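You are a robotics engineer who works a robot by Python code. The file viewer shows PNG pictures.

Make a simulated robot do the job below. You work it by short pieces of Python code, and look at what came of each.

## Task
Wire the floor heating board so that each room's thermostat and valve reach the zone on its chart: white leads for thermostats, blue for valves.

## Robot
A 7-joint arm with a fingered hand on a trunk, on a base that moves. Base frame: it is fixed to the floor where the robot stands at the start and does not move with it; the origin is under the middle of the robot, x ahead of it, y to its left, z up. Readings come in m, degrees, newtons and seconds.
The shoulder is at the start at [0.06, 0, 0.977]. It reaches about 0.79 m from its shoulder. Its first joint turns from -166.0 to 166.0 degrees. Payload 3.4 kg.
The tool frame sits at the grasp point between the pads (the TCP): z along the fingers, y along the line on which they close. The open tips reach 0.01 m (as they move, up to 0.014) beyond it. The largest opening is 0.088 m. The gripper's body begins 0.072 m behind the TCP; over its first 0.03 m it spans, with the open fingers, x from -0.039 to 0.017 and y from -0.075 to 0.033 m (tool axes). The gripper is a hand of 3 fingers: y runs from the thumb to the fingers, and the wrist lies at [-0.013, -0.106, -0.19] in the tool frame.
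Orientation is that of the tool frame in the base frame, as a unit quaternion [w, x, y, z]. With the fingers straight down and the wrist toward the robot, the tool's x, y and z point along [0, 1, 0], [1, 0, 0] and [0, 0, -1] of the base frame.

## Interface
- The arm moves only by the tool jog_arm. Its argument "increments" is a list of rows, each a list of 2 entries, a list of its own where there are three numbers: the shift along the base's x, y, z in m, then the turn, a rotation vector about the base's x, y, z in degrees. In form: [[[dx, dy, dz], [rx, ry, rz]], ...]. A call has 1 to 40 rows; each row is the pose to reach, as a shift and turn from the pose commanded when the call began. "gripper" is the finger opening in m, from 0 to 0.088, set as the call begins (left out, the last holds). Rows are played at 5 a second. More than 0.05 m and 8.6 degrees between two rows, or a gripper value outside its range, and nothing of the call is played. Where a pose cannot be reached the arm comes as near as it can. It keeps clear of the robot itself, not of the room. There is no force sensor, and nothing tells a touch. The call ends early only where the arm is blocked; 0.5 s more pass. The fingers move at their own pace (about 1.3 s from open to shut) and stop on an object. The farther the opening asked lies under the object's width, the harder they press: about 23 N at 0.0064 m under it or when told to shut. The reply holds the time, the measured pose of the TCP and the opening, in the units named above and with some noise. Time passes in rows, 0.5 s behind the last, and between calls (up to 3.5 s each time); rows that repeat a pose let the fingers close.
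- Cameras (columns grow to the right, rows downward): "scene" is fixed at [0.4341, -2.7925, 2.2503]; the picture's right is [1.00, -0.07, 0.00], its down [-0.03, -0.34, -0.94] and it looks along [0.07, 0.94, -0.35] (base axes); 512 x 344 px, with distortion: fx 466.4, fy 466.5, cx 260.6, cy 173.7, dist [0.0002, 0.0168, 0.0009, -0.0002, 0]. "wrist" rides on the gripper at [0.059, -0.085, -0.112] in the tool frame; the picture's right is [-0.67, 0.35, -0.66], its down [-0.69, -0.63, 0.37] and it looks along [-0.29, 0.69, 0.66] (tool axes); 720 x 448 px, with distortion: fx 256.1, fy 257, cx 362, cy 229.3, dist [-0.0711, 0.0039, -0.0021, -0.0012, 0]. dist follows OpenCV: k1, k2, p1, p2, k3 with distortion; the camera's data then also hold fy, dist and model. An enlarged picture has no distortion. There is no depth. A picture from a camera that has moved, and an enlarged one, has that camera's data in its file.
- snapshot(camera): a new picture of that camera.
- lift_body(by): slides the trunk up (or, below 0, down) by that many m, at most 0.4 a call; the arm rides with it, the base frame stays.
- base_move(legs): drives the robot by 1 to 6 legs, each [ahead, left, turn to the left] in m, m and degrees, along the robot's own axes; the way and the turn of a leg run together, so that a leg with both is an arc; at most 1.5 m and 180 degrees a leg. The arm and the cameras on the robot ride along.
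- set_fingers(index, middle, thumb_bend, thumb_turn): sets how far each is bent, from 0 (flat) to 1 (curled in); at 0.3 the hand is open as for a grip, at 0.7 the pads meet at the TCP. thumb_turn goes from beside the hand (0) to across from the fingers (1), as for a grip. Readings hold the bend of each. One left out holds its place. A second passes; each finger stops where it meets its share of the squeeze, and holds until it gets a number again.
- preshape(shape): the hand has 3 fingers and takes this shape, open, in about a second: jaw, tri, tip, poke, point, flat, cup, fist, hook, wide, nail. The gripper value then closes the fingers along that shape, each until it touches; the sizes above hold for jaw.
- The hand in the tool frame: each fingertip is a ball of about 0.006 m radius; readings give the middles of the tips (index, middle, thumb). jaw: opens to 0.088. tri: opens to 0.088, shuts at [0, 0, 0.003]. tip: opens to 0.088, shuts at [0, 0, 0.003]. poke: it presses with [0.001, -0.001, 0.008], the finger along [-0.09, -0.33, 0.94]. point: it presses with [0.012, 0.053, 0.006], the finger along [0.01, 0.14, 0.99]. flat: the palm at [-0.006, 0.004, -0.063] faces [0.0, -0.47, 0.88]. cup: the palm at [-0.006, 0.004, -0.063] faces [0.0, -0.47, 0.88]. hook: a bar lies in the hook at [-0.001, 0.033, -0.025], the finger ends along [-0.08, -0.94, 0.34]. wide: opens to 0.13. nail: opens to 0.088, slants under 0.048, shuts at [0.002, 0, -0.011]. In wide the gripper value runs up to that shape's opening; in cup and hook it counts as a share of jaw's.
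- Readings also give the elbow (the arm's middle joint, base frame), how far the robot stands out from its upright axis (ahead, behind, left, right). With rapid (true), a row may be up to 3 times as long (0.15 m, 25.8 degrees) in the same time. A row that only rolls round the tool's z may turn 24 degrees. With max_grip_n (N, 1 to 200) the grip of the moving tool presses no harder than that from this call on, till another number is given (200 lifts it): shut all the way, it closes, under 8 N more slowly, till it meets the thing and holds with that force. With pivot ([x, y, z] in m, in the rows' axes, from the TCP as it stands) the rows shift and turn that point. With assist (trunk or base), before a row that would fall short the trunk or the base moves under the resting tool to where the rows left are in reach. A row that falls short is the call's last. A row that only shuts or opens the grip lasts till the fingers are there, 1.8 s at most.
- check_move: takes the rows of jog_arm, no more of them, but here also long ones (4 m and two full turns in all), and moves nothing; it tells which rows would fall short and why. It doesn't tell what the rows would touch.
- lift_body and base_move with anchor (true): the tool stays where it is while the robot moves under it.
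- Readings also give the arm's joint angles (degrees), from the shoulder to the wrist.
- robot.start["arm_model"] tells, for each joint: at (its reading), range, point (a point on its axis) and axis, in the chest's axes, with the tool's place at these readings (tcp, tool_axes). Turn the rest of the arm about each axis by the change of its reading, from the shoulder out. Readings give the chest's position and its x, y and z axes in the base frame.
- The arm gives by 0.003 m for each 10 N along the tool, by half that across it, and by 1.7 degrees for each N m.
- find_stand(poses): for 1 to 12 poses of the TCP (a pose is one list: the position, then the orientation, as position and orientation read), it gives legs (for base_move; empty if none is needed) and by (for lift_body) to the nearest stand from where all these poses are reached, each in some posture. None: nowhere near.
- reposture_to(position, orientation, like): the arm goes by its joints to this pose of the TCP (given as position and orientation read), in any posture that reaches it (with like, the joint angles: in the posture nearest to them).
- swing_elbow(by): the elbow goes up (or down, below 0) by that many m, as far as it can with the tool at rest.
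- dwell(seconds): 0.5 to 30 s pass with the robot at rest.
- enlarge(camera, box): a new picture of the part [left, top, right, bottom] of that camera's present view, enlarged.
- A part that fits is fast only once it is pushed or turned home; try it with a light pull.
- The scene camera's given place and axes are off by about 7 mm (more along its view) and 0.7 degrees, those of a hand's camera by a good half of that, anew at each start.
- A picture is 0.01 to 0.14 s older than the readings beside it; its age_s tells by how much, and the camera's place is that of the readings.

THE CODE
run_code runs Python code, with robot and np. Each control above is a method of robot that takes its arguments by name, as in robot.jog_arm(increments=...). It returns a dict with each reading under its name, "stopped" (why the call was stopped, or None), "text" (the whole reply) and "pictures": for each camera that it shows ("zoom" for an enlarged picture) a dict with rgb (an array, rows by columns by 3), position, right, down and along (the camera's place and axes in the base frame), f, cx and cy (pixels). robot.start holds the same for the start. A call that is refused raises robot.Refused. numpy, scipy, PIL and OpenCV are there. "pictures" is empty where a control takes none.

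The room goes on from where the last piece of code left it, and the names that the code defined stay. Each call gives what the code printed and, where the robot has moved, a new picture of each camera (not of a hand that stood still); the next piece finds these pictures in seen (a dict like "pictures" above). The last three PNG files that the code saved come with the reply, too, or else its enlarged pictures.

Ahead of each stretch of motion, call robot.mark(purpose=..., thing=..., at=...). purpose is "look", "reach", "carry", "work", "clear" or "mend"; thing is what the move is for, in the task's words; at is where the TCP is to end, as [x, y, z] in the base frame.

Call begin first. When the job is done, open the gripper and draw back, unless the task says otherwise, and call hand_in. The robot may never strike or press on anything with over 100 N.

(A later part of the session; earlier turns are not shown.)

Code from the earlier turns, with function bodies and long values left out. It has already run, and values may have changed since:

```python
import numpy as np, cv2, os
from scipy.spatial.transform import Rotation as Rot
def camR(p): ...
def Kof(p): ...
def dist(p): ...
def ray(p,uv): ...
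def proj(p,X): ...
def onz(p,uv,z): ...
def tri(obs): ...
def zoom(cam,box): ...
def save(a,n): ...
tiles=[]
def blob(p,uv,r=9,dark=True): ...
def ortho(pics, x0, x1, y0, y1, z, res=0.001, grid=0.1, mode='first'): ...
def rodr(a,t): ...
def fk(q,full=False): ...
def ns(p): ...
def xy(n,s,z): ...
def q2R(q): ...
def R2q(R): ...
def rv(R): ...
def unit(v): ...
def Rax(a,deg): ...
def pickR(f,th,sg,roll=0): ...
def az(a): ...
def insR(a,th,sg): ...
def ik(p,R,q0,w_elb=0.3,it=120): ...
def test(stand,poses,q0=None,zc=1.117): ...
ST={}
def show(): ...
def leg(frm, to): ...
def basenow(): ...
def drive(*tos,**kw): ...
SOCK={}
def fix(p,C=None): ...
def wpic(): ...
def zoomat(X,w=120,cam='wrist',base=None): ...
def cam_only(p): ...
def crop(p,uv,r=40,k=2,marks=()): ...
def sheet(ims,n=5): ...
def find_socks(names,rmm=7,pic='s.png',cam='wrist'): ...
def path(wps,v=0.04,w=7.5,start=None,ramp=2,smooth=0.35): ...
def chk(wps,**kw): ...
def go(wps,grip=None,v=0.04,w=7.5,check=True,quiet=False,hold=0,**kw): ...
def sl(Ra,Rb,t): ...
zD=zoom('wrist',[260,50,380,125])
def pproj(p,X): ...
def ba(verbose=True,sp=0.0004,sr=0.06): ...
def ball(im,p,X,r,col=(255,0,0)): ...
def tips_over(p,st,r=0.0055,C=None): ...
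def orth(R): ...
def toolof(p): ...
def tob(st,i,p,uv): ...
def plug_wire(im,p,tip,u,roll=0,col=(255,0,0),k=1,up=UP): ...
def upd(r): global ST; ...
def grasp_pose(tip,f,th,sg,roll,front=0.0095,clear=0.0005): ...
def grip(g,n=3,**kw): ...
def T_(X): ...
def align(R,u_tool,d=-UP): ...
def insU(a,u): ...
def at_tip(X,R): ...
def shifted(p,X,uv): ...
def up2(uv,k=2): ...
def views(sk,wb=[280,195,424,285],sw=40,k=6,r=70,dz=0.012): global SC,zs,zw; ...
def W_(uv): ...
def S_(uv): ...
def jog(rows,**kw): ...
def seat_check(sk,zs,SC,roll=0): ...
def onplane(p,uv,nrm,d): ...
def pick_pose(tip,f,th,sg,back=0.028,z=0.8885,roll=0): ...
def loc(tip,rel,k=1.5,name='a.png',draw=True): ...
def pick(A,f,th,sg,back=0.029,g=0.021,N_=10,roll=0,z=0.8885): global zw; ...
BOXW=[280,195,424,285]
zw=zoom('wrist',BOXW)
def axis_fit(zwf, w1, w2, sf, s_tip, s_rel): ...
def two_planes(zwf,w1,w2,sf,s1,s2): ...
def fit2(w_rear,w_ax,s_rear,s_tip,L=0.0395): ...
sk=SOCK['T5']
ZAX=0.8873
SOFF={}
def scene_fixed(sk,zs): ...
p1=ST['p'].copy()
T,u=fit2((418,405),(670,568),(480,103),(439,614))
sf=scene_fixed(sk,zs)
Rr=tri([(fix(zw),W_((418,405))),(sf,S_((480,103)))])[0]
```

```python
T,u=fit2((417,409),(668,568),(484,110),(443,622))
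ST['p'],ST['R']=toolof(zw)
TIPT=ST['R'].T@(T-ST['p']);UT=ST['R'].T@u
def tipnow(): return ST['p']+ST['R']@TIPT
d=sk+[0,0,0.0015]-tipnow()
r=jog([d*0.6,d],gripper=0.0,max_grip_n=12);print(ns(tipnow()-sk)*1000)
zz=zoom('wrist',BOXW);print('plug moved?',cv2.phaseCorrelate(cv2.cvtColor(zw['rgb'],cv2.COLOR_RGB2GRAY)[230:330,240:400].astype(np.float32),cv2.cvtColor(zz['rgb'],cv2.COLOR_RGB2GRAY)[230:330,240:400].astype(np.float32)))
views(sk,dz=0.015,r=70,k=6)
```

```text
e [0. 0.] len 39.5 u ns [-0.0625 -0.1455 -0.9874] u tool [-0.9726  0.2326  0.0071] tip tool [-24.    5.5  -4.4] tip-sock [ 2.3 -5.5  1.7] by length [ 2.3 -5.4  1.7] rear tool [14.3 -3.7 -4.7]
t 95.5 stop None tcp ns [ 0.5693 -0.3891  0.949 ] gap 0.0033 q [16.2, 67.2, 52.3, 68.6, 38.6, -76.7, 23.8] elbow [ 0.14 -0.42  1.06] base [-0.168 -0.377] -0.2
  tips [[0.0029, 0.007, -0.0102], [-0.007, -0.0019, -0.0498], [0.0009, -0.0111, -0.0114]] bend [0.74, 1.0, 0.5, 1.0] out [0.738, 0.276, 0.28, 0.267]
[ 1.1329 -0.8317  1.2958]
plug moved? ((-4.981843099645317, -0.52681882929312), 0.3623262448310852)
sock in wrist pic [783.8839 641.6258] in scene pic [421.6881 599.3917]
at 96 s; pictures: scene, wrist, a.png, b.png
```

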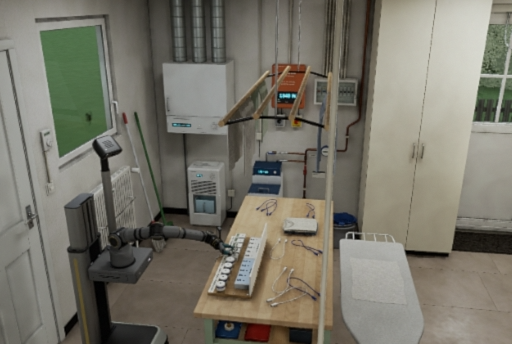

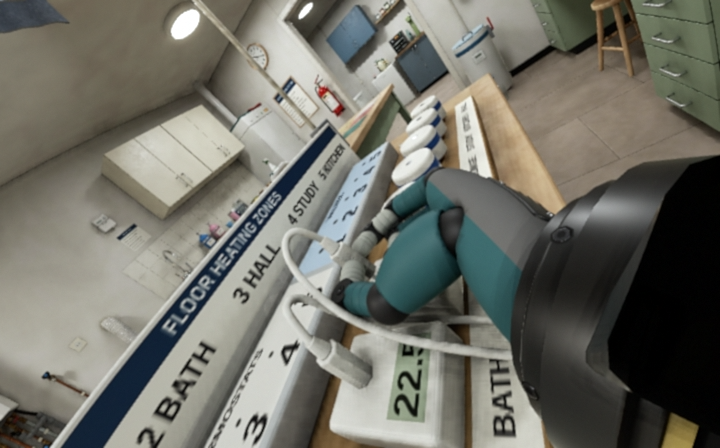

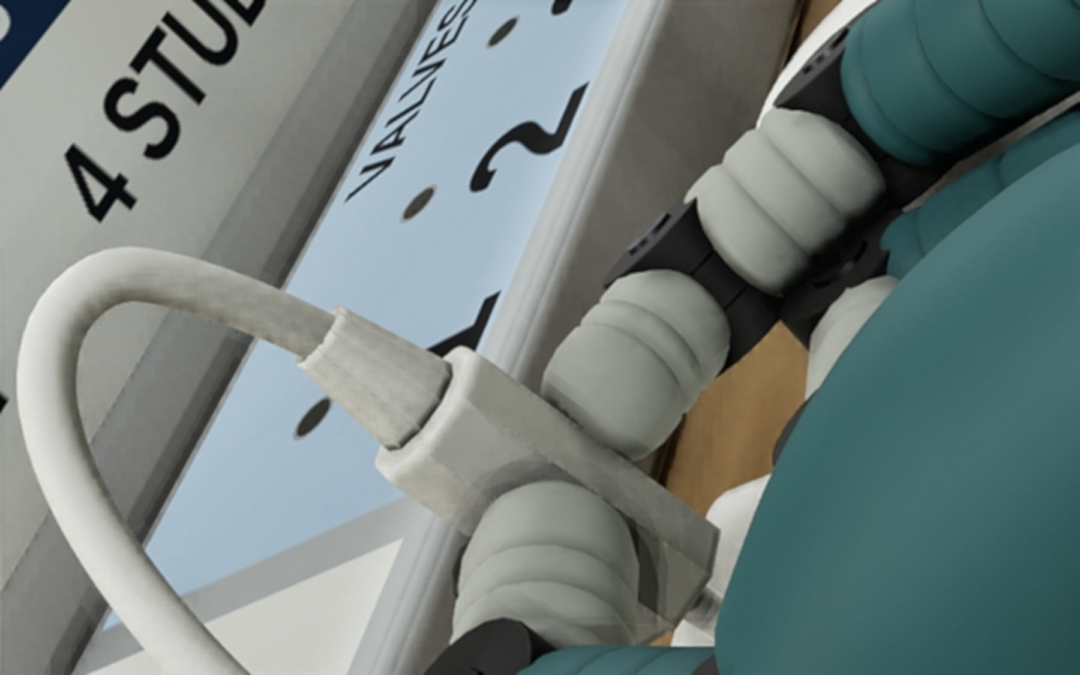

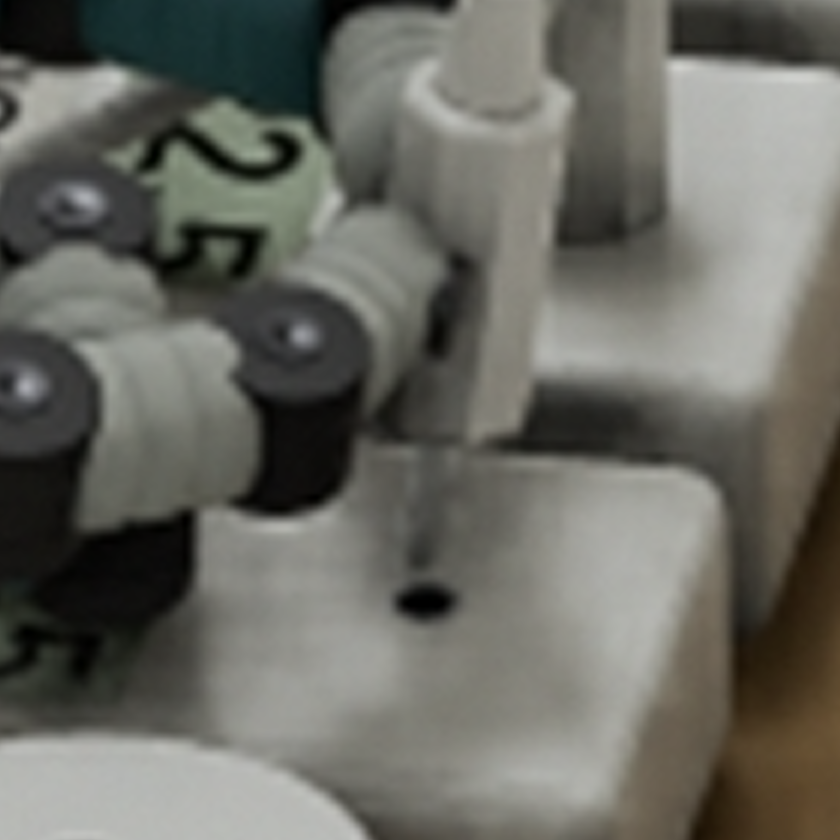

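```python
T,u=fit2((419,409),(668,580),(487,92),(420,572))
zz=zoom('wrist',BOXW);print(np.abs(zz['rgb'].astype(int)-zw['rgb'])[180:430,180:480].mean())
views(sk,dz=0.015,r=70,k=6)
```

```text
e [0.0001 0.0001] len 39.2 u ns [-0.1296 -0.0457 -0.9905] u tool [-0.9878  0.141  -0.0665] tip tool [-24.6   1.8  -6.9] tip-sock [-0.9  2.6  0.9] by length [-1.   3.1  0.6] rear tool [14.1 -3.8 -4.3]
11.556471111111112
sock in wrist pic [782.7476 639.4031] in scene pic [421.6881 599.3917]
at 97 s; pictures: a.png, b.png
```

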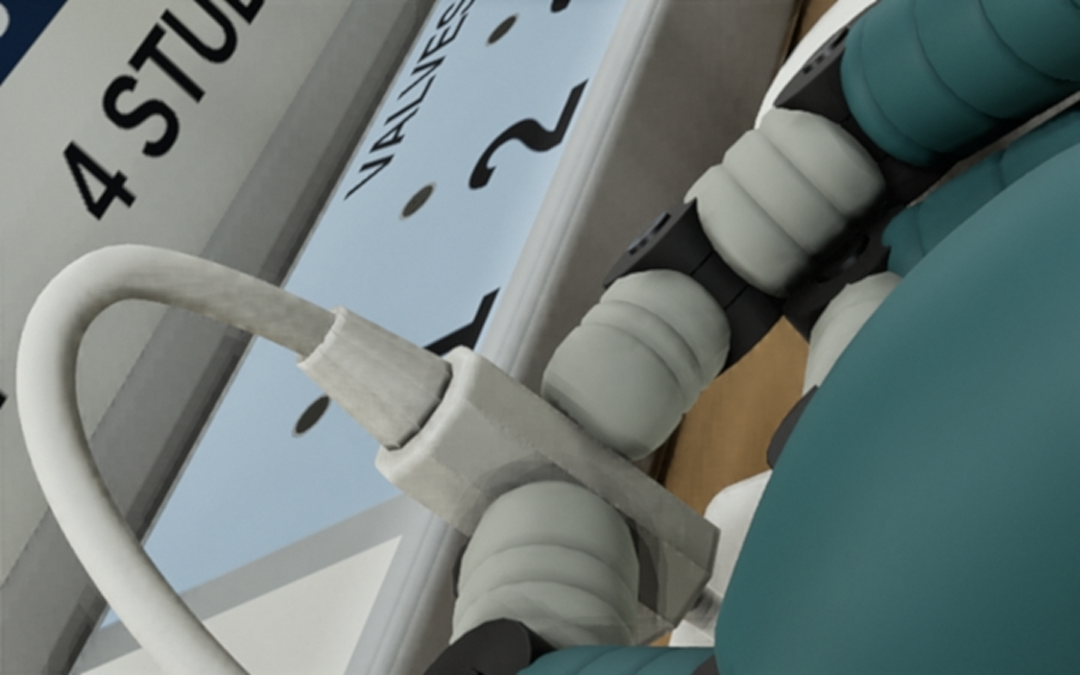

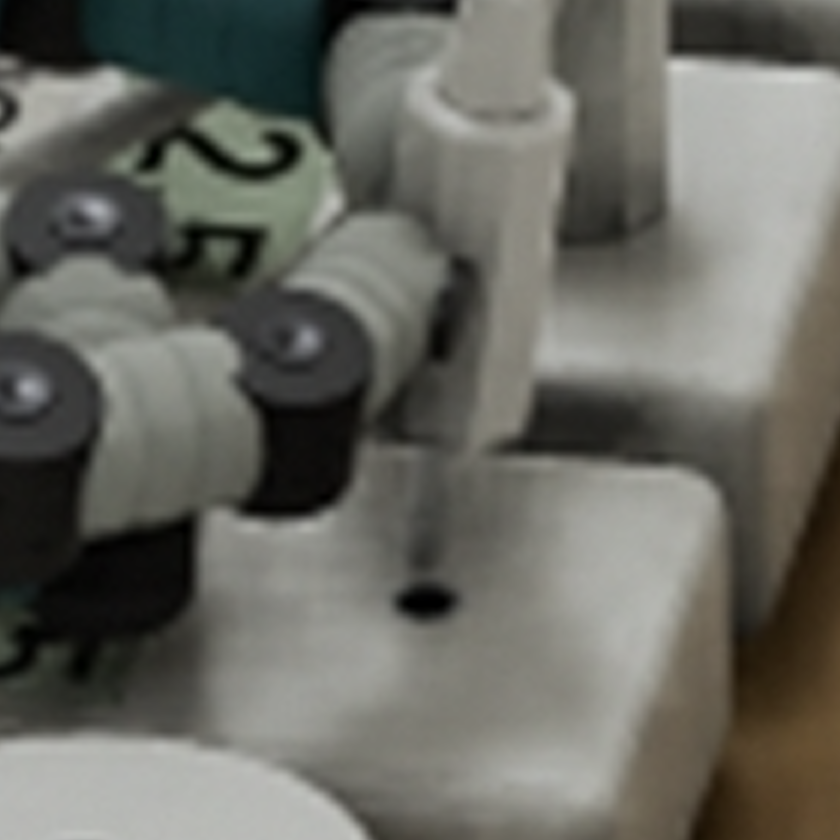

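```python
T,u=fit2((419,409),(668,580),(489,96),(422,576))
ST['p'],ST['R']=toolof(zw)
TIPT=ST['R'].T@(T-ST['p']);UT=ST['R'].T@u
def center(target,tol=0.0005,n=2,boost=0.0006):
    for i in range(n):
        d=target-tipnow();dl=d*[1,1,0]
        if np.linalg.norm(dl)<tol: break
        dd=d+unit(dl)*boost
        upd(robot.jog_arm(increments=[[dd.tolist(),[0,0,0]]]));print('  tip-sock',(ns(tipnow()-sk)*1000).round(1))
center(sk+[0,0,0.0015])
d=sk-tipnow();d[2]=0
r=jog([d*0.5+[0,0,-0.003],d*0.5+[0,0,-0.0055]]);print(ns(tipnow()-sk)*1000)
views(sk,dz=0.015,r=70,k=6)
```

```text
e [0.0001 0.0001] len 39.2 u ns [-0.1294 -0.0462 -0.9905] u tool [-0.9877  0.1414 -0.0663] tip tool [-24.9   1.8  -6.8] tip-sock [-0.8  2.5  0.6] by length [-0.9  3.1  0.3] rear tool [13.8 -3.7 -4.2]
  tip-sock [-0.5 -0.1  2.7]
  tip-sock [ 0.9 -0.8  0.8]
t 98.8 stop None tcp ns [ 0.5705 -0.3912  0.9447] gap 0.0036 q [16.0, 68.0, 51.7, 67.8, 38.2, -76.3, 24.1] elbow [ 0.14 -0.42  1.05] base [-0.168 -0.377] -0.2
  tips [[0.0035, 0.0072, -0.0099], [-0.0072, -0.0011, -0.0491], [0.0023, -0.0111, -0.0106]] bend [0.74, 1.0, 0.5, 1.0] out [0.74, 0.277, 0.28, 0.267]
[ 0.1697  0.3888 -3.2748]
sock in wrist pic [758.163  630.3748] in scene pic [421.6881 599.3917]
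at 99 s; pictures: scene, wrist, a.png, b.png
```

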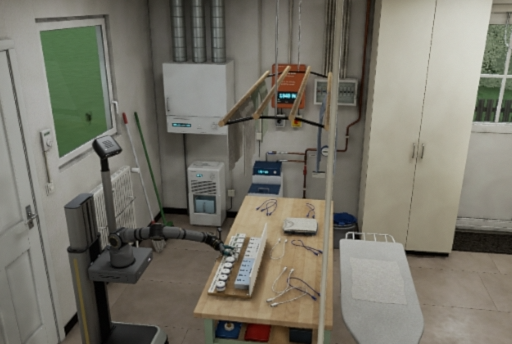

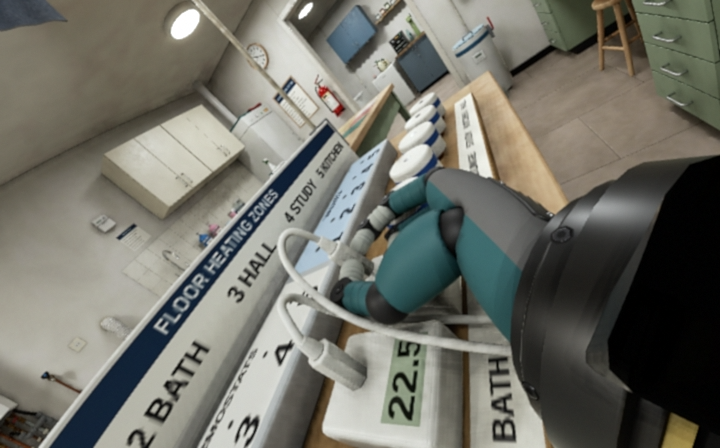

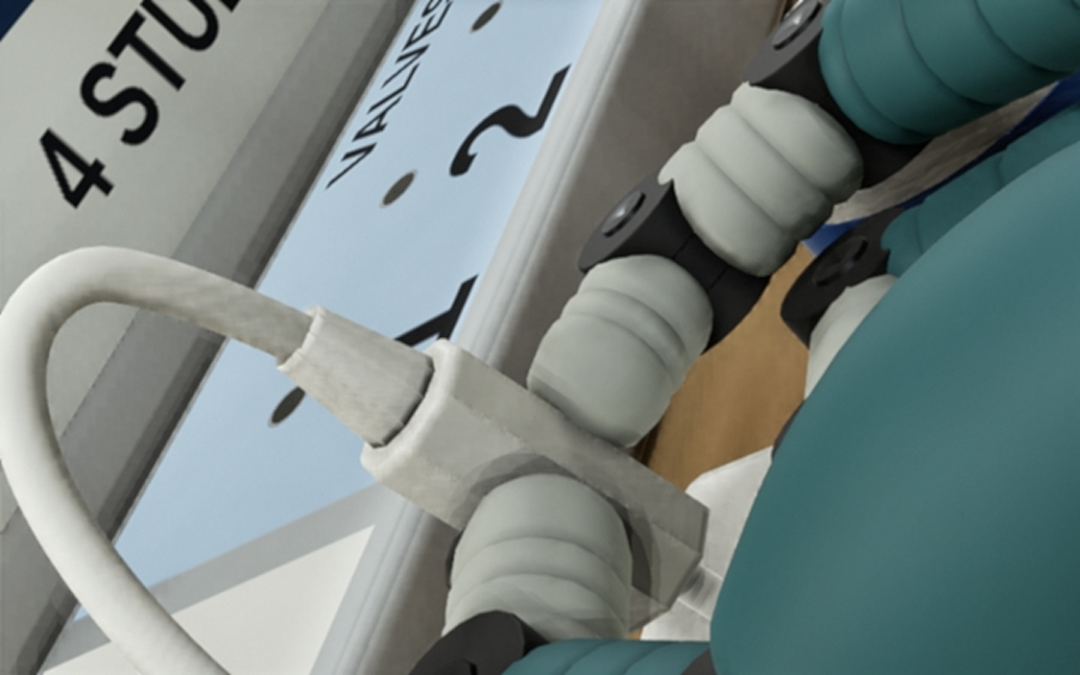

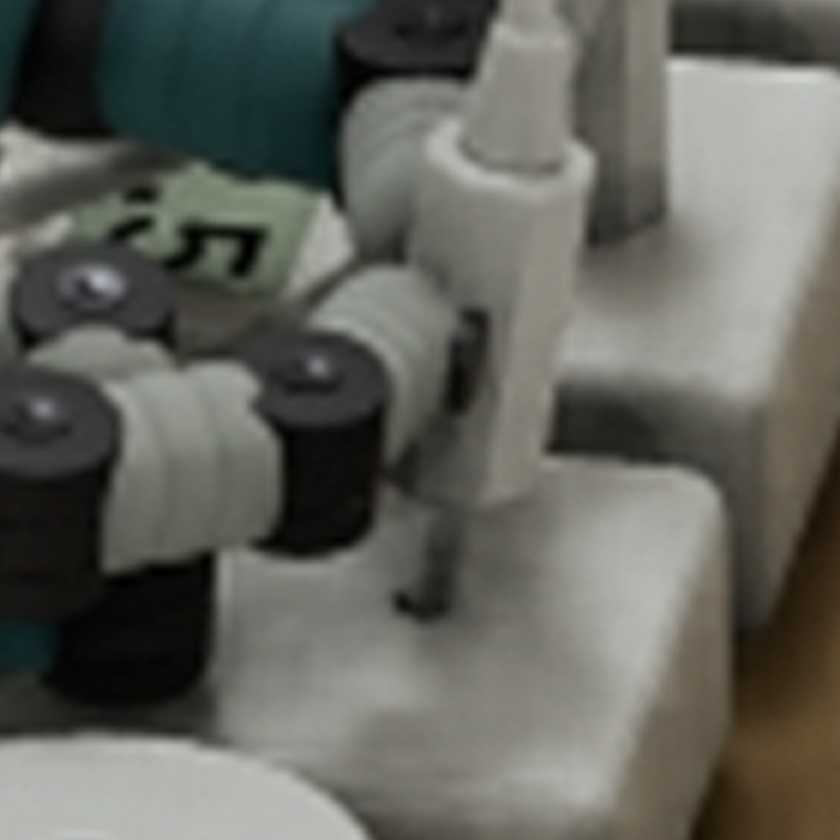

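```python
T,u=fit2((400,402),(660,560),(510,150),(425,640))
def pivot_rows(steps,piv_tool):
    # steps: list of (shift of the pivot, rotation vector in deg), from the commanded pose
    a=ST['R']@piv_tool;rows=[]
    for d,w in steps:
        Rr=Rot.from_rotvec(np.radians(w)).as_matrix();rows.append([(np.array(d)+a-Rr@a).tolist(),list(map(float,w))])
    return rows
yax=ST['R'][:,1];sgn=np.sign((np.cross(yax,ST['R']@[0,0,-1]))[2]);yax=unit(yax*[1,1,0])*sgn   # + raises the wrist
pv=np.array([0.003,-0.002,-0.006]);off=(ST['p']+ST['R']@pv-sk)*[1,1,0];print(ns(off)*1000)
rows=pivot_rows([(-off*0.5+[0,0,-0.0005],yax*1),(-off+[0,0,-0.002],yax*3),(-off+[0,0,-0.0035],yax*7),(-off+[0,0,-0.005],yax*12)],pv)
r=upd(robot.jog_arm(increments=rows));show();views(sk,dz=0.015,r=70,k=6)
```

```text
e [0. 0.] len 39.4 u ns [-0.1557 -0.0917 -0.9835] u tool [-0.9787  0.1845 -0.0898] tip tool [-23.1   3.7  -6.9] tip-sock [ 0.2 -1.6 -2.2] by length [ 0.2 -1.5 -2.3] rear tool [15.5 -3.5 -3.3]
[2.8973 1.7332 0.    ]
t 101.0 stop None tcp ns [ 0.5655 -0.3917  0.9372] gap 0.002 q [17.4, 65.6, 55.1, 67.9, 48.8, -74.7, 10.6] elbow [ 0.13 -0.42  1.07] base [-0.168 -0.376] -0.2
  tips [[0.0042, 0.002, -0.0124], [-0.0069, -0.0017, -0.049], [0.0023, -0.0068, -0.0126]] bend [0.77, 1.0, 0.51, 1.0] out [0.734, 0.277, 0.28, 0.267]
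sock in wrist pic [637.5158 609.414 ] in scene pic [421.6881 599.3917]
at 101 s; pictures: scene, wrist, a.png, b.png
```

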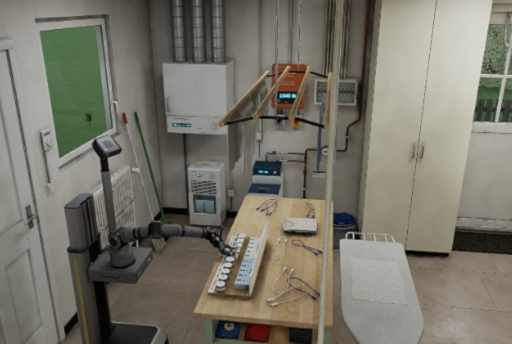

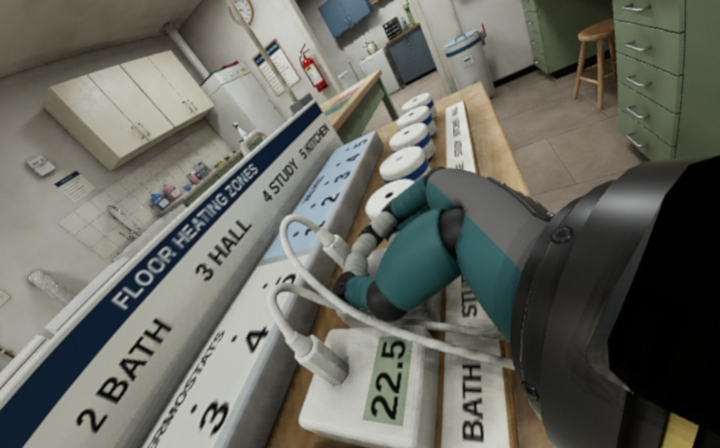

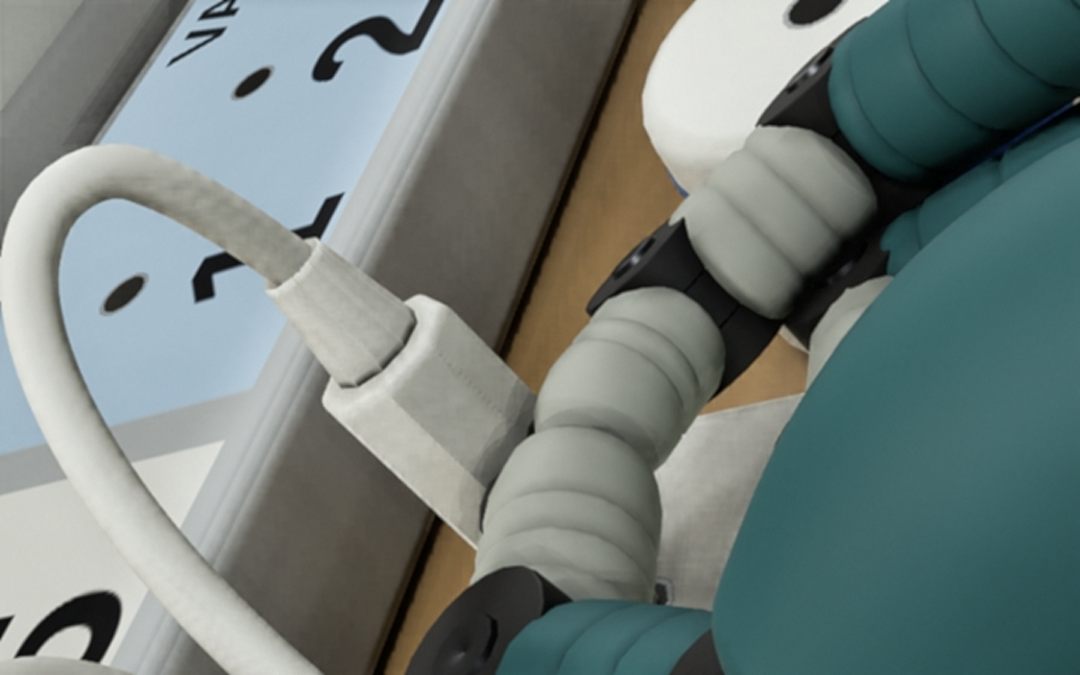

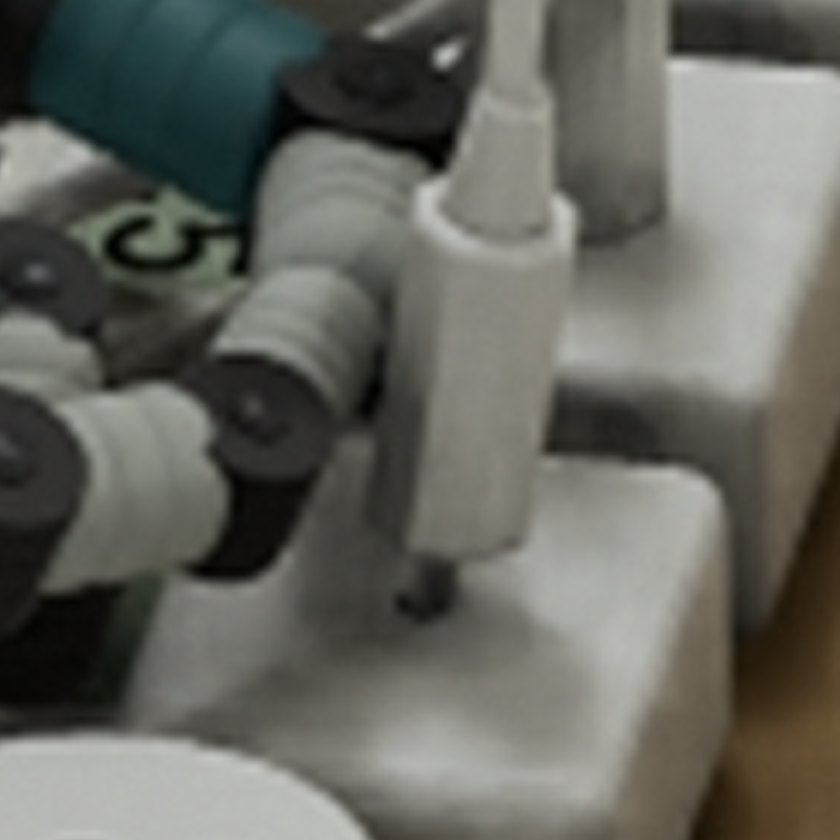

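```python
Rr,e=tri([(fix(zw),W_((372,357))),(scene_fixed(sk,zs),S_((495,222)))]);print(ns(Rr-sk)*1000,e)
views(sk,dz=0.015,r=70,k=6);zprev=zw
u=unit(sk-Rr);print(ns(u),np.linalg.norm(sk-Rr))
c=Rr+u*0.010     # 16 mm behind the front face
Rn=insU(8,unit([-np.cos(np.radians(33)),0,np.sin(np.radians(33))]))
pv=np.array([0.0022,-0.001,-0.012])
pn=c-Rn@pv
ST['p'],ST['R']=toolof(zw)
r=go([(ST['p']+az(8)*0.002+[0,0,0.002],sl(ST['R'],Rn,0.3)),(pn+az(8)*0.009+[0,0,0.003],Rn),(pn,Rn)],grip=0.024,v=0.006,w=4)
views(sk,dz=0.015,r=70,k=6)
```

```text
[ 5.9211 -1.1395 32.5122] [0.00017842528058433188, 0.00017842528058418524]
sock in wrist pic [637.5158 609.414 ] in scene pic [421.6881 599.3917]
[-0.1791  0.0345 -0.9832] 0.03306659530412433
t 103.3 stop None tcp ns [ 0.5779 -0.396   0.9376] gap 0.0238 q [9.4, 69.4, 57.1, 46.6, 62.4, -76.4, -19.9] elbow [ 0.14 -0.39  1.05] base [-0.168 -0.376] -0.2
  tips [[0.0015, 0.0181, -0.0102], [-0.007, -0.0026, -0.04], [0.0023, -0.0184, -0.0111]] bend [0.7, 0.93, 0.5, 1.0] out [0.752, 0.276, 0.28, 0.267]
  err mm [ 3.2 -2.2 -0.6] deg [-0.21  0.24  0.19] rows 9
sock in wrist pic [727.2749 673.6518] in scene pic [421.6881 599.3917]
at 103 s; pictures: scene, wrist, a.png, b.png
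```

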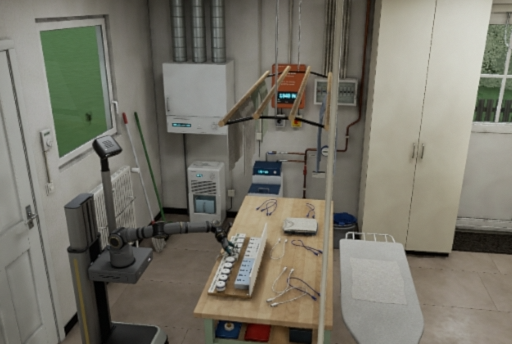

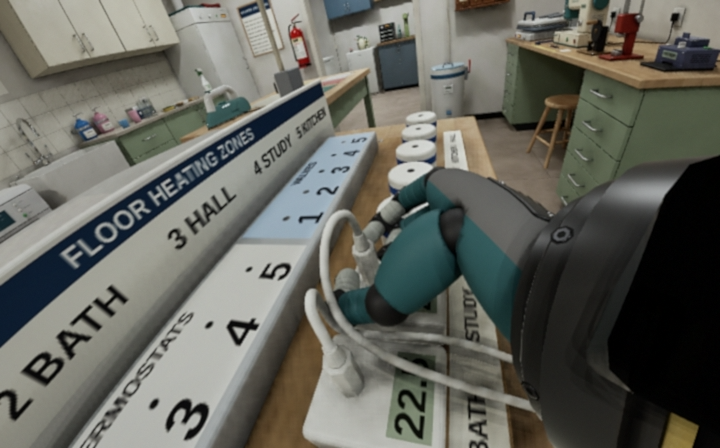

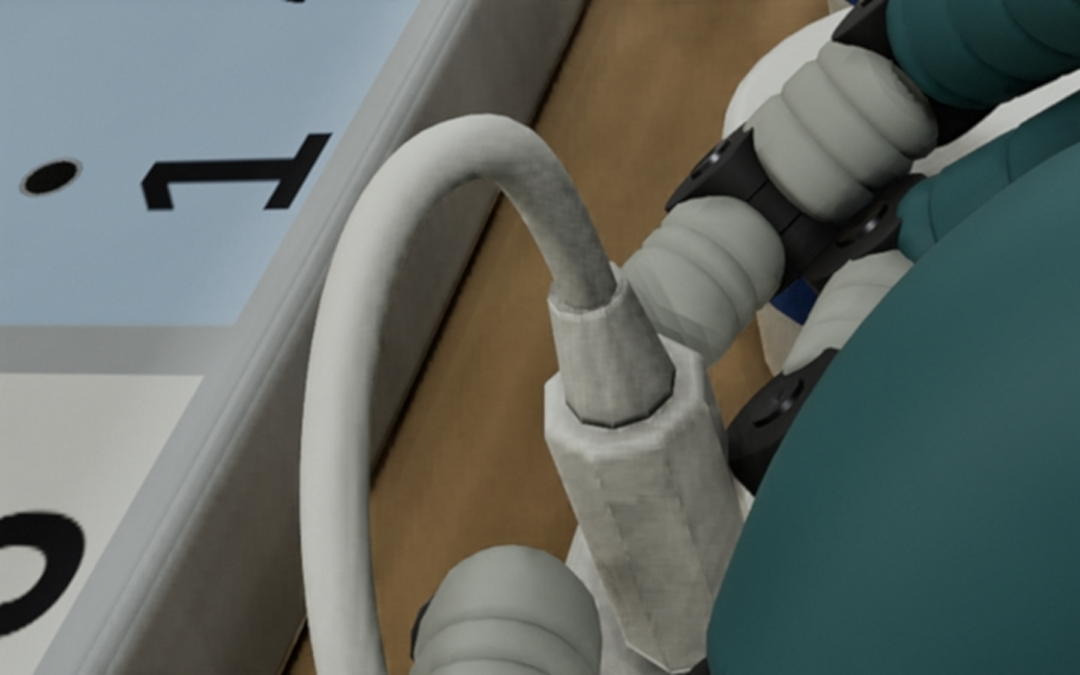

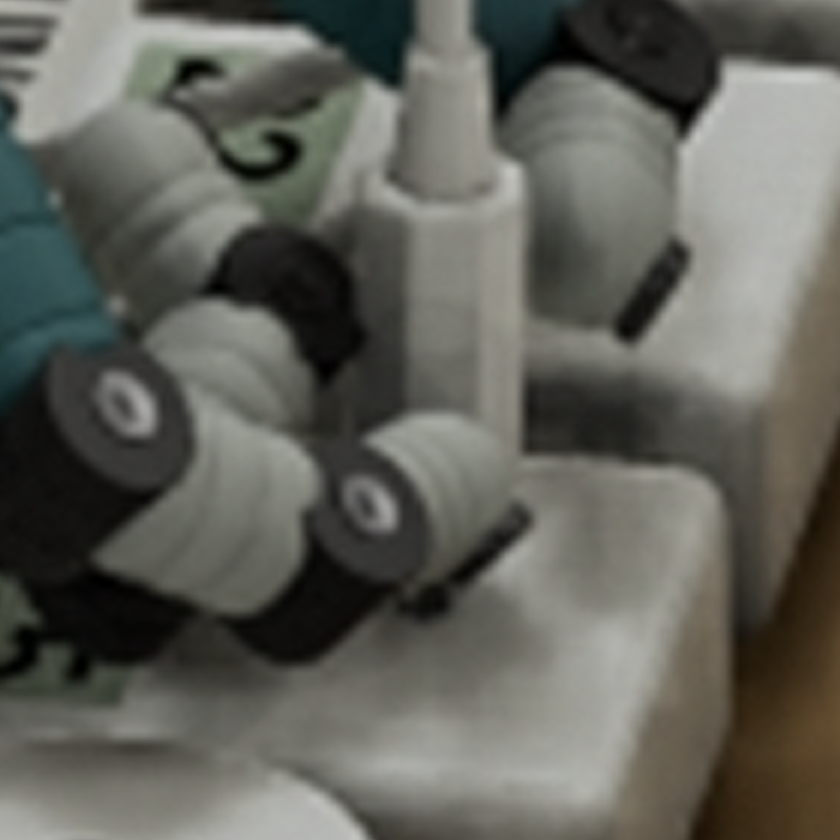

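```python
Rr,e=tri([(fix(zw),W_((625,392))),(scene_fixed(sk,zs),S_((443,180)))]);print(ns(Rr-sk)*1000,e)
u=unit(sk-Rr);c=Rr+u*0.010
d=c-(ST['p']+ST['R']@pv);print(ns(d)*1000)
r=jog([d*0.6,d+unit(d)*0.0008]);print(ns(c-(ST['p']+ST['R']@pv))*1000)
grip(0.0,1,max_grip_n=16)
views(sk,dz=0.015,r=70,k=6)
```

```text
[ 1.4747  2.0482 33.7132] [0.0001075502053909992, 0.00010755020539096395]
[-6.3089  4.4597  1.6418]
t 105.2 stop None tcp ns [ 0.5692 -0.3891  0.9407] gap 0.0238 q [10.6, 67.8, 57.3, 50.6, 62.7, -77.8, -18.0] elbow [ 0.14 -0.4   1.06] base [-0.168 -0.377] -0.2
  tips [[0.0015, 0.0181, -0.0102], [-0.007, -0.0026, -0.04], [0.0004, -0.0192, -0.011]] bend [0.7, 0.93, 0.5, 1.0] out [0.744, 0.276, 0.28, 0.267]
[ 2.3383 -2.3826 -1.4424]
t 106.7 stop None tcp ns [ 0.5683 -0.3906  0.9403] gap 0.0095 q [10.6, 67.8, 57.3, 50.6, 62.7, -77.8, -18.0] elbow [ 0.14 -0.4   1.06] base [-0.168 -0.377] -0.2
  tips [[0.0023, 0.0102, -0.0099], [-0.007, -0.0028, -0.0431], [0.0021, -0.0106, -0.0123]] bend [0.74, 0.95, 0.5, 1.0] out [0.743, 0.276, 0.28, 0.267]
sock in wrist pic [636.335  641.4428] in scene pic [421.6881 599.3917]
at 107 s; pictures: scene, wrist, a.png, b.png
```

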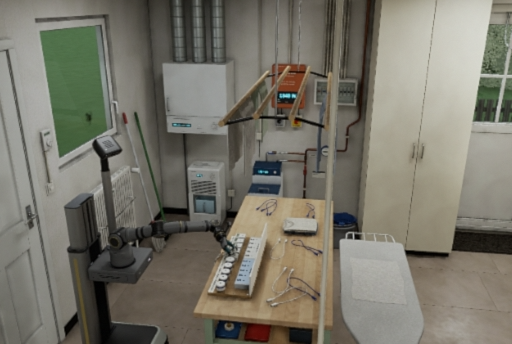

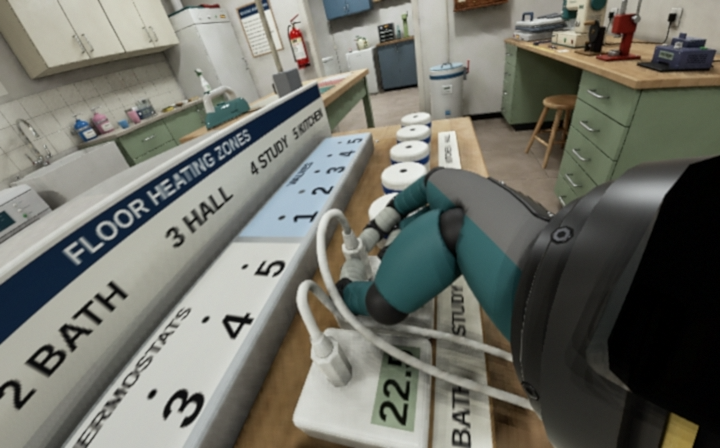

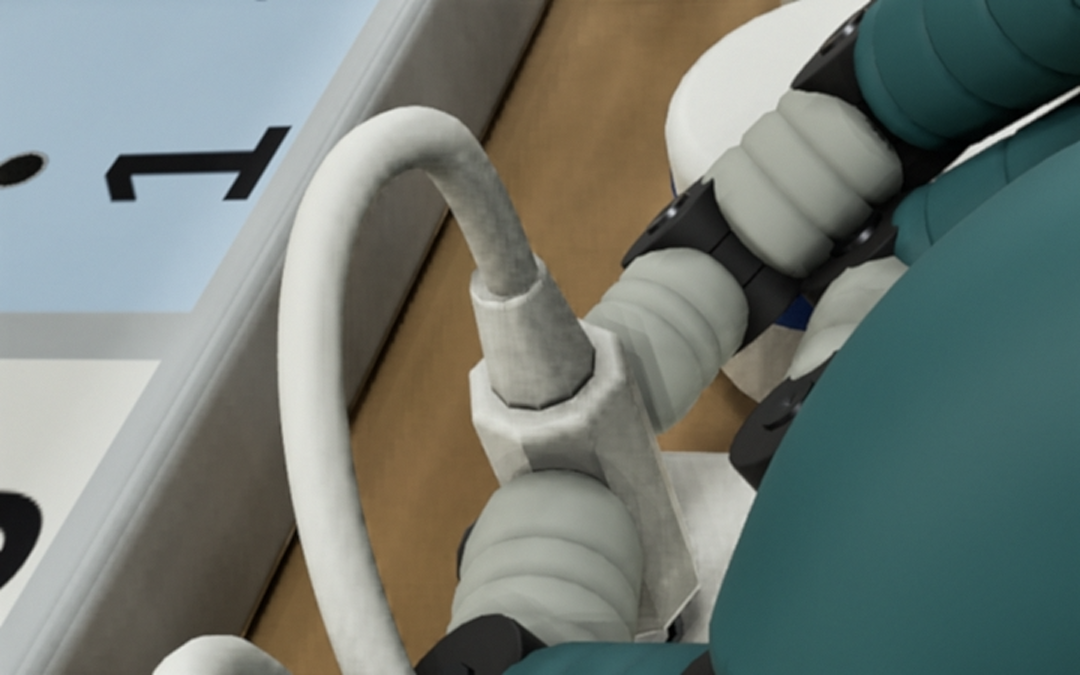

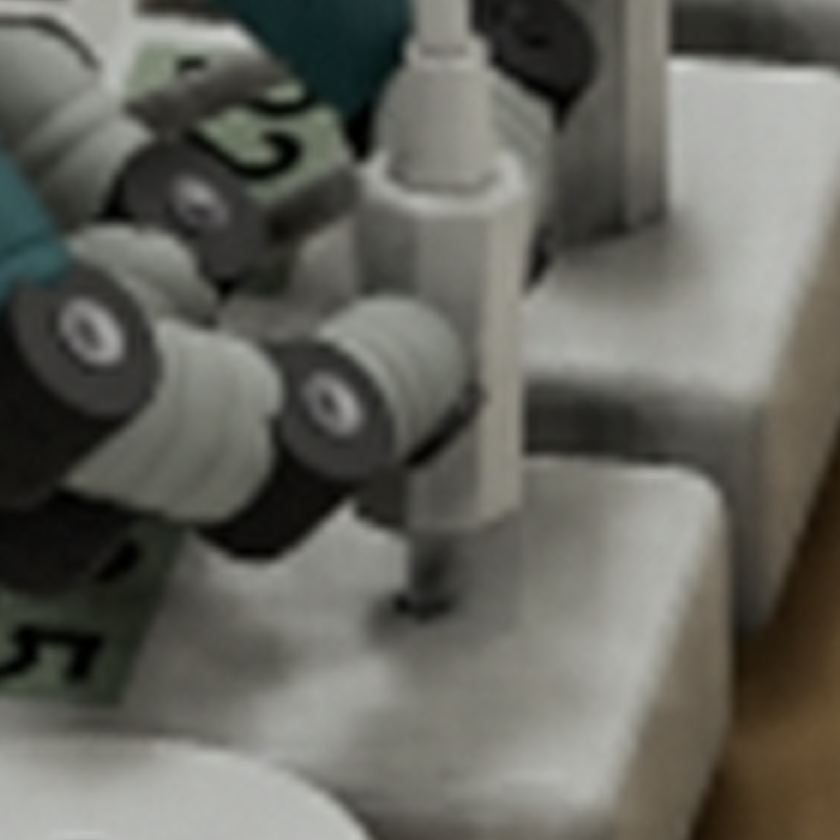

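```python
robot.mark(purpose='work',thing='white lead into the Study thermostat',at=(ST['p']-[0,0,0.011]).tolist())
p1=ST['p'].copy()
r=jog([[0,0,-0.003],[0,0,-0.007],[0,0,-0.011],[0,0,-0.014],[0,0,-0.016]],gripper=0.0,max_grip_n=23)
print(ns(ST['p']-p1)*1000);views(sk,dz=0.015,r=70,k=6)
save(np.hstack([seat_check(sk,zs,SC,10)[100:750,200:650],crop(zs,SC[0],70,6)[100:750,200:650]]),'b.png')
```

```text
t 108.1 stop None tcp ns [ 0.5685 -0.3922  0.9295] gap 0.0074 q [10.8, 68.5, 56.6, 51.5, 62.0, -77.5, -16.3] elbow [ 0.14 -0.4   1.06] base [-0.168 -0.377] -0.2
  tips [[0.0036, 0.0107, -0.0091], [-0.0066, -0.0025, -0.0485], [0.003, -0.011, -0.0135]] bend [0.73, 1.0, 0.5, 1.0] out [0.742, 0.277, 0.28, 0.267]
[  0.2315  -1.5567 -10.7342]
sock in wrist pic [610.6772 570.4536] in scene pic [421.6881 599.3917]
at 108 s; pictures: scene, wrist, a.png, b.png
```

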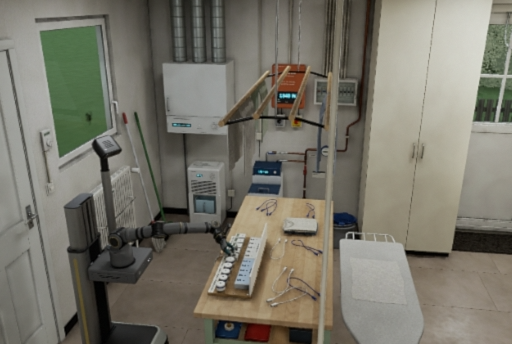

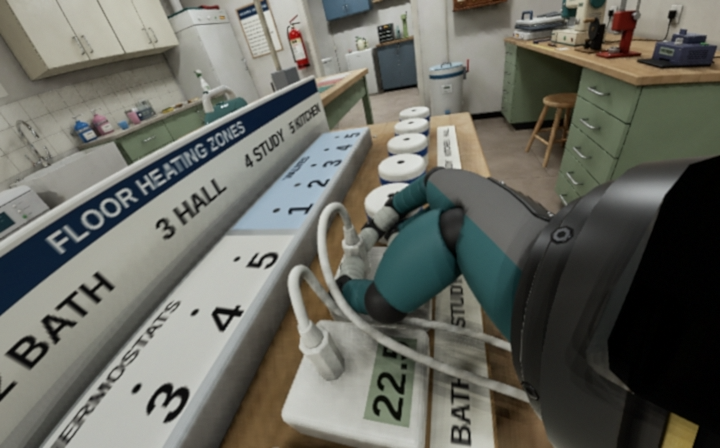

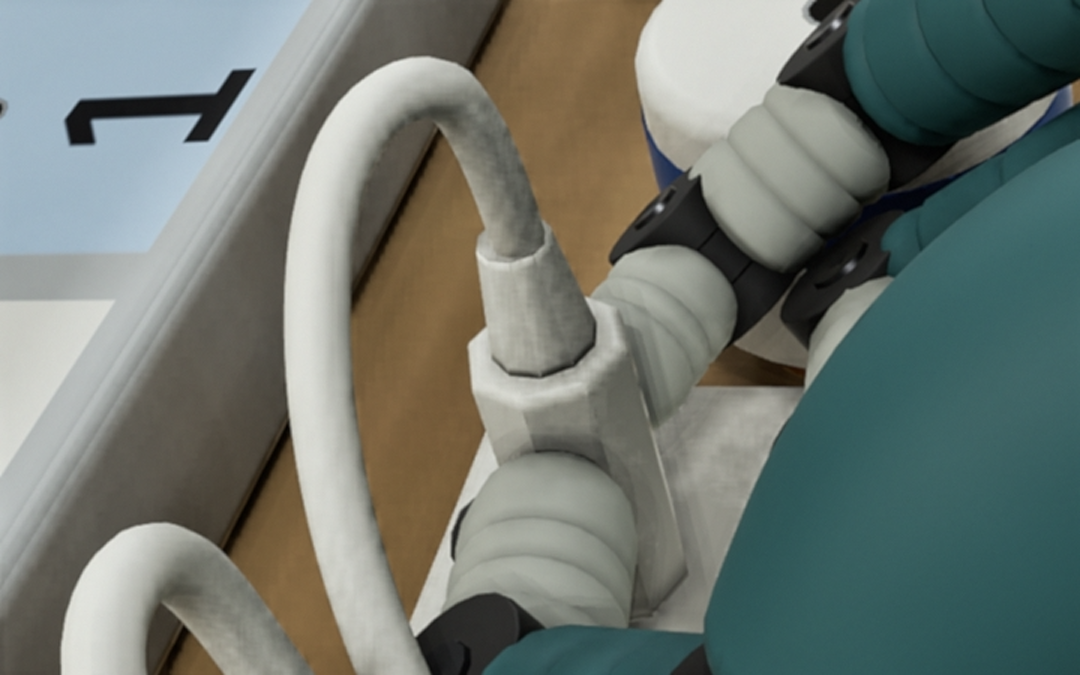

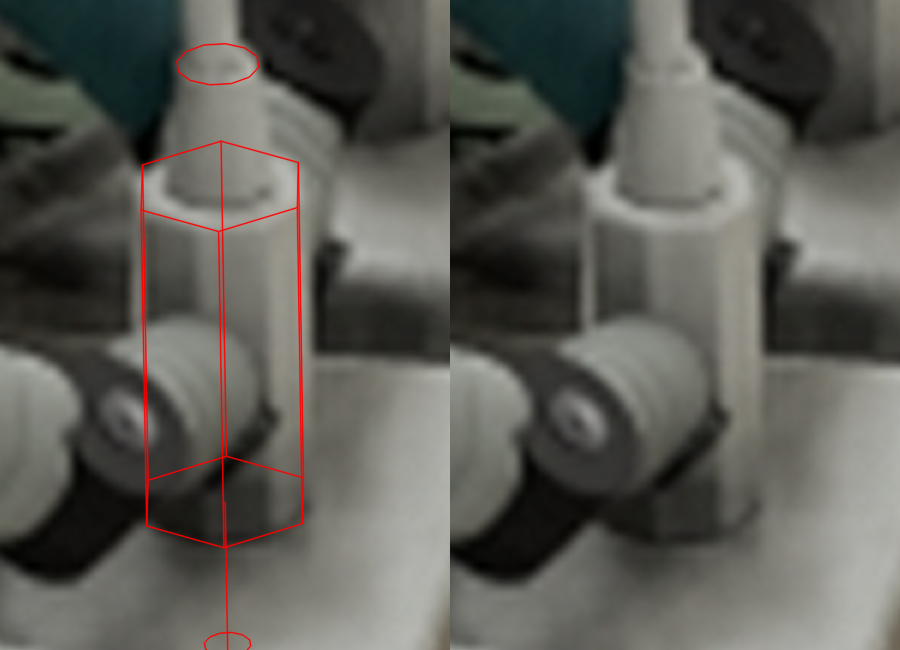

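```python
robot.mark(purpose='clear',thing='second white lead',at=(ST['p']+az(5)*0.08+[0,0,0.10]).tolist())
R0_=ST['R'];p0=ST['p'].copy()
r=upd(robot.jog_arm(increments=[[[0,0,0.005],[0,0,0]]]*2,gripper=0.022))
r=go([(p0+az(5)*0.022+[0,0,0.012],R0_),(p0+az(5)*0.08+[0,0,0.11],R0_)],v=0.03)
def scene_pic(X,w,name): 
    s=zoomat(X,w,'scene');save(cv2.resize(s['rgb'],None,fx=2,fy=2,interpolation=cv2.INTER_CUBIC),name);return s
s=scene_pic(xy(0.5,-0.39,0.9),90,'b.png')
def table_top(x0,x1,y0,y1,res=0.0007,name='a.png'):
    tl=[fix(zoom('scene',[x,y,x+85,y+57])) for y in(190,240,285) for x in(190,260)]
    save(ortho(tl,x0,x1,y0,y1,ZAX,res,0.05),name);return tl
tl=table_top(0.5,1.1,-0.5,0.42,0.0008)
```

```text
t 111.2 stop None tcp ns [ 0.4876 -0.3858  1.0412] gap 0.023 q [26.0, 48.2, 69.1, 76.6, 71.2, -87.5, -15.9] elbow [ 0.09 -0.44  1.14] base [-0.168 -0.377] -0.2
  tips [[0.0017, 0.0168, -0.011], [-0.0068, -0.0029, -0.0401], [0.0015, -0.0164, -0.0123]] bend [0.71, 0.93, 0.5, 1.0] out [0.663, 0.276, 0.28, 0.267]
  err mm [-1.2 -0.6  1.6] deg [ 0.33  0.13 -0.27] rows 7
at 112 s; pictures: scene, wrist, b.png, a.png
```

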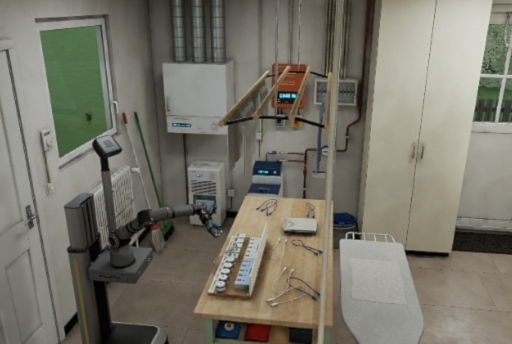

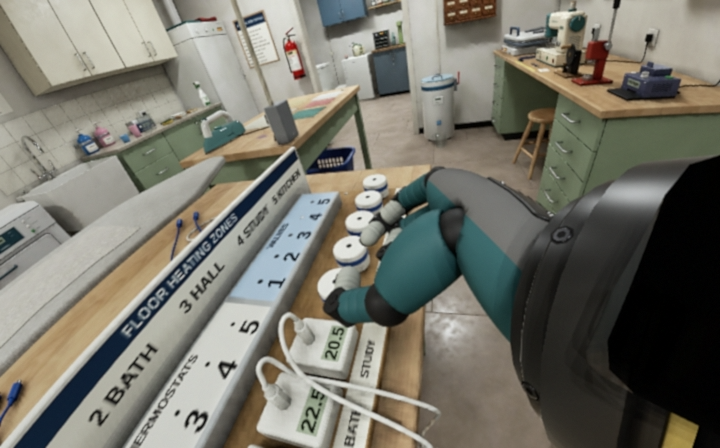

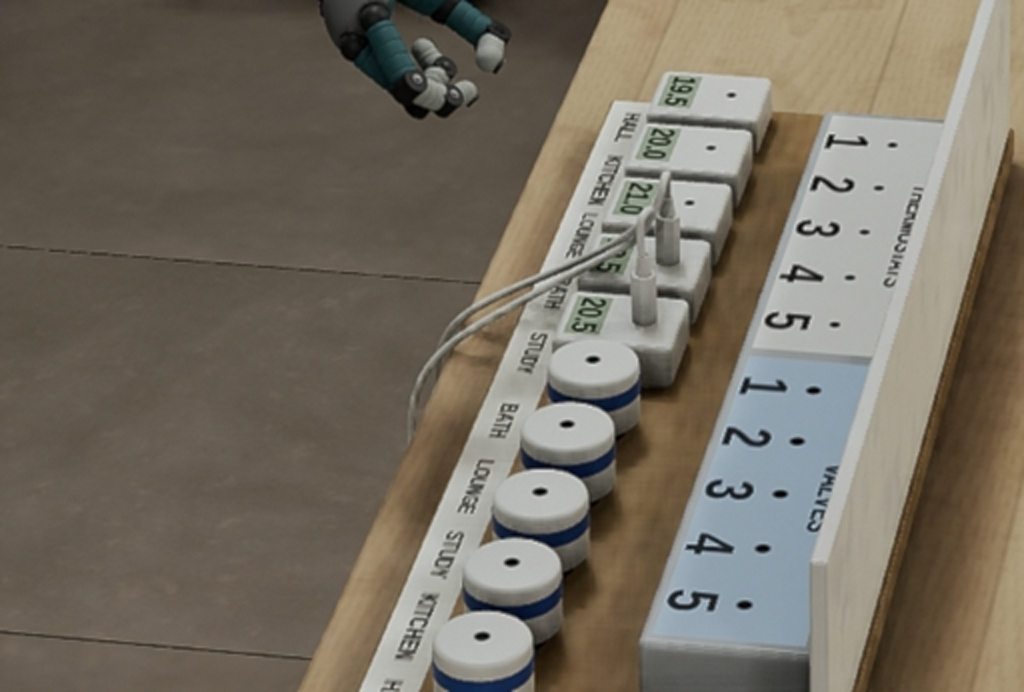

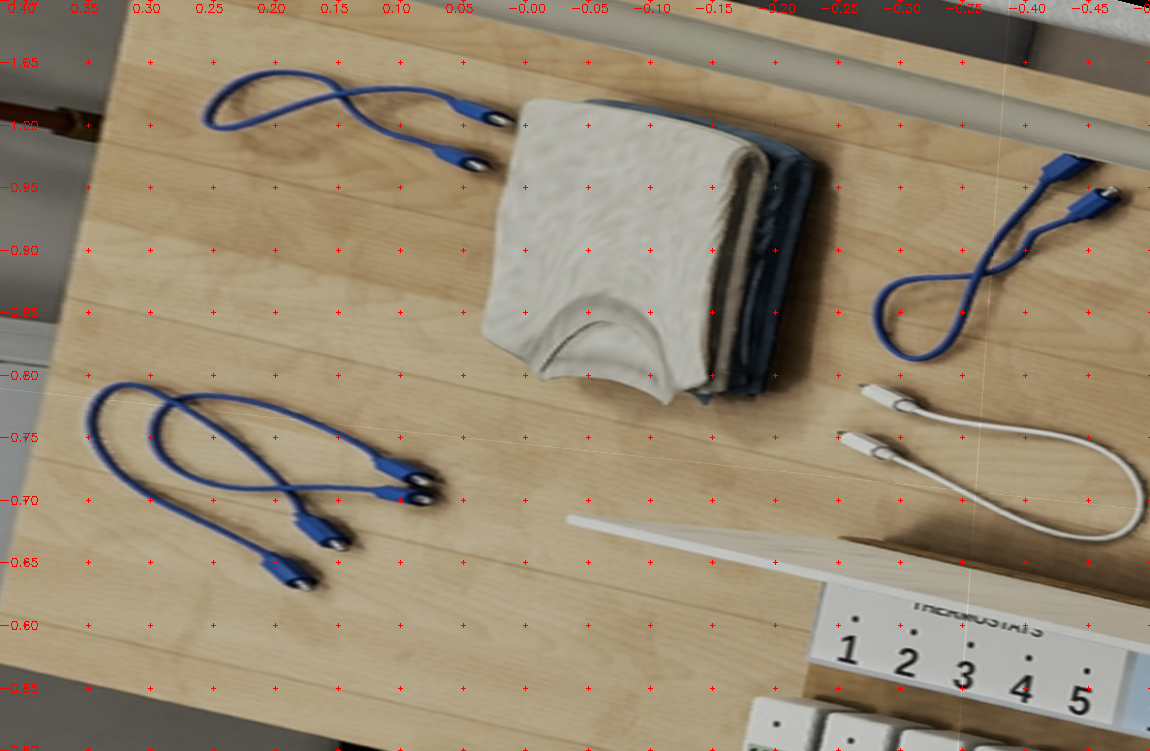

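```python
for a,b_ in(((83,170),(464,203)),((130,176),(456,202))):
    X,e=tri([(fix(zD),a),(fix(tiles[0]),b_)]);print('left top',ns(X),e)
zc=zoom('wrist',[240,110,360,185]);save(zc['rgb'],'b.png')
print('right top',ns(tri([(fix(ST['w']),(295,149)),(fix(s),up2((818,565)))])[0]))
save(ortho(tl,0.55,1.05,-1.0,-0.2,ZAX,0.0007,0.05),'a.png')
for nm,uv in[('leg2',(367,168)),('basket',(335,172)),('bin',(440,140)),('bench',(545,225))]: print(nm,ns(onz(fix(ST['w']),uv,0)))
for nm,uv in[('t2 corner',(358,87)),('t2 near',(240,160)),('t2 near2',(185,160)),('bench corner',(600,113)),('bench corner2',(560,80))]: print(nm,ns(onz(fix(ST['w']),uv,0.88)))
```

```text
left top [ 0.7107 -0.1347  1.0046] [0.0006587658119562988, 0.0006587658119563072]
left top [ 0.703  -0.1356  1.0055] [0.0004163905929464138, 0.0004163905929464222]
right top [ 0.6987 -0.7172  1.0031]
leg2 [ 1.1688 -2.7578  0.    ]
basket [ 1.5332 -2.7333  0.    ]
bin [ 0.398  -3.3398  0.    ]
bench [-0.2248 -1.711   0.    ]
t2 corner [ 0.9321 -2.1435  0.88  ]
t2 near [ 1.1329 -1.043   0.88  ]
t2 near2 [ 1.5284 -1.1489  0.88  ]
bench corner [-0.0092 -1.0978  0.88  ]
bench corner2 [-0.062  -1.5386  0.88  ]
at 115 s; pictures: b.png, a.png
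```

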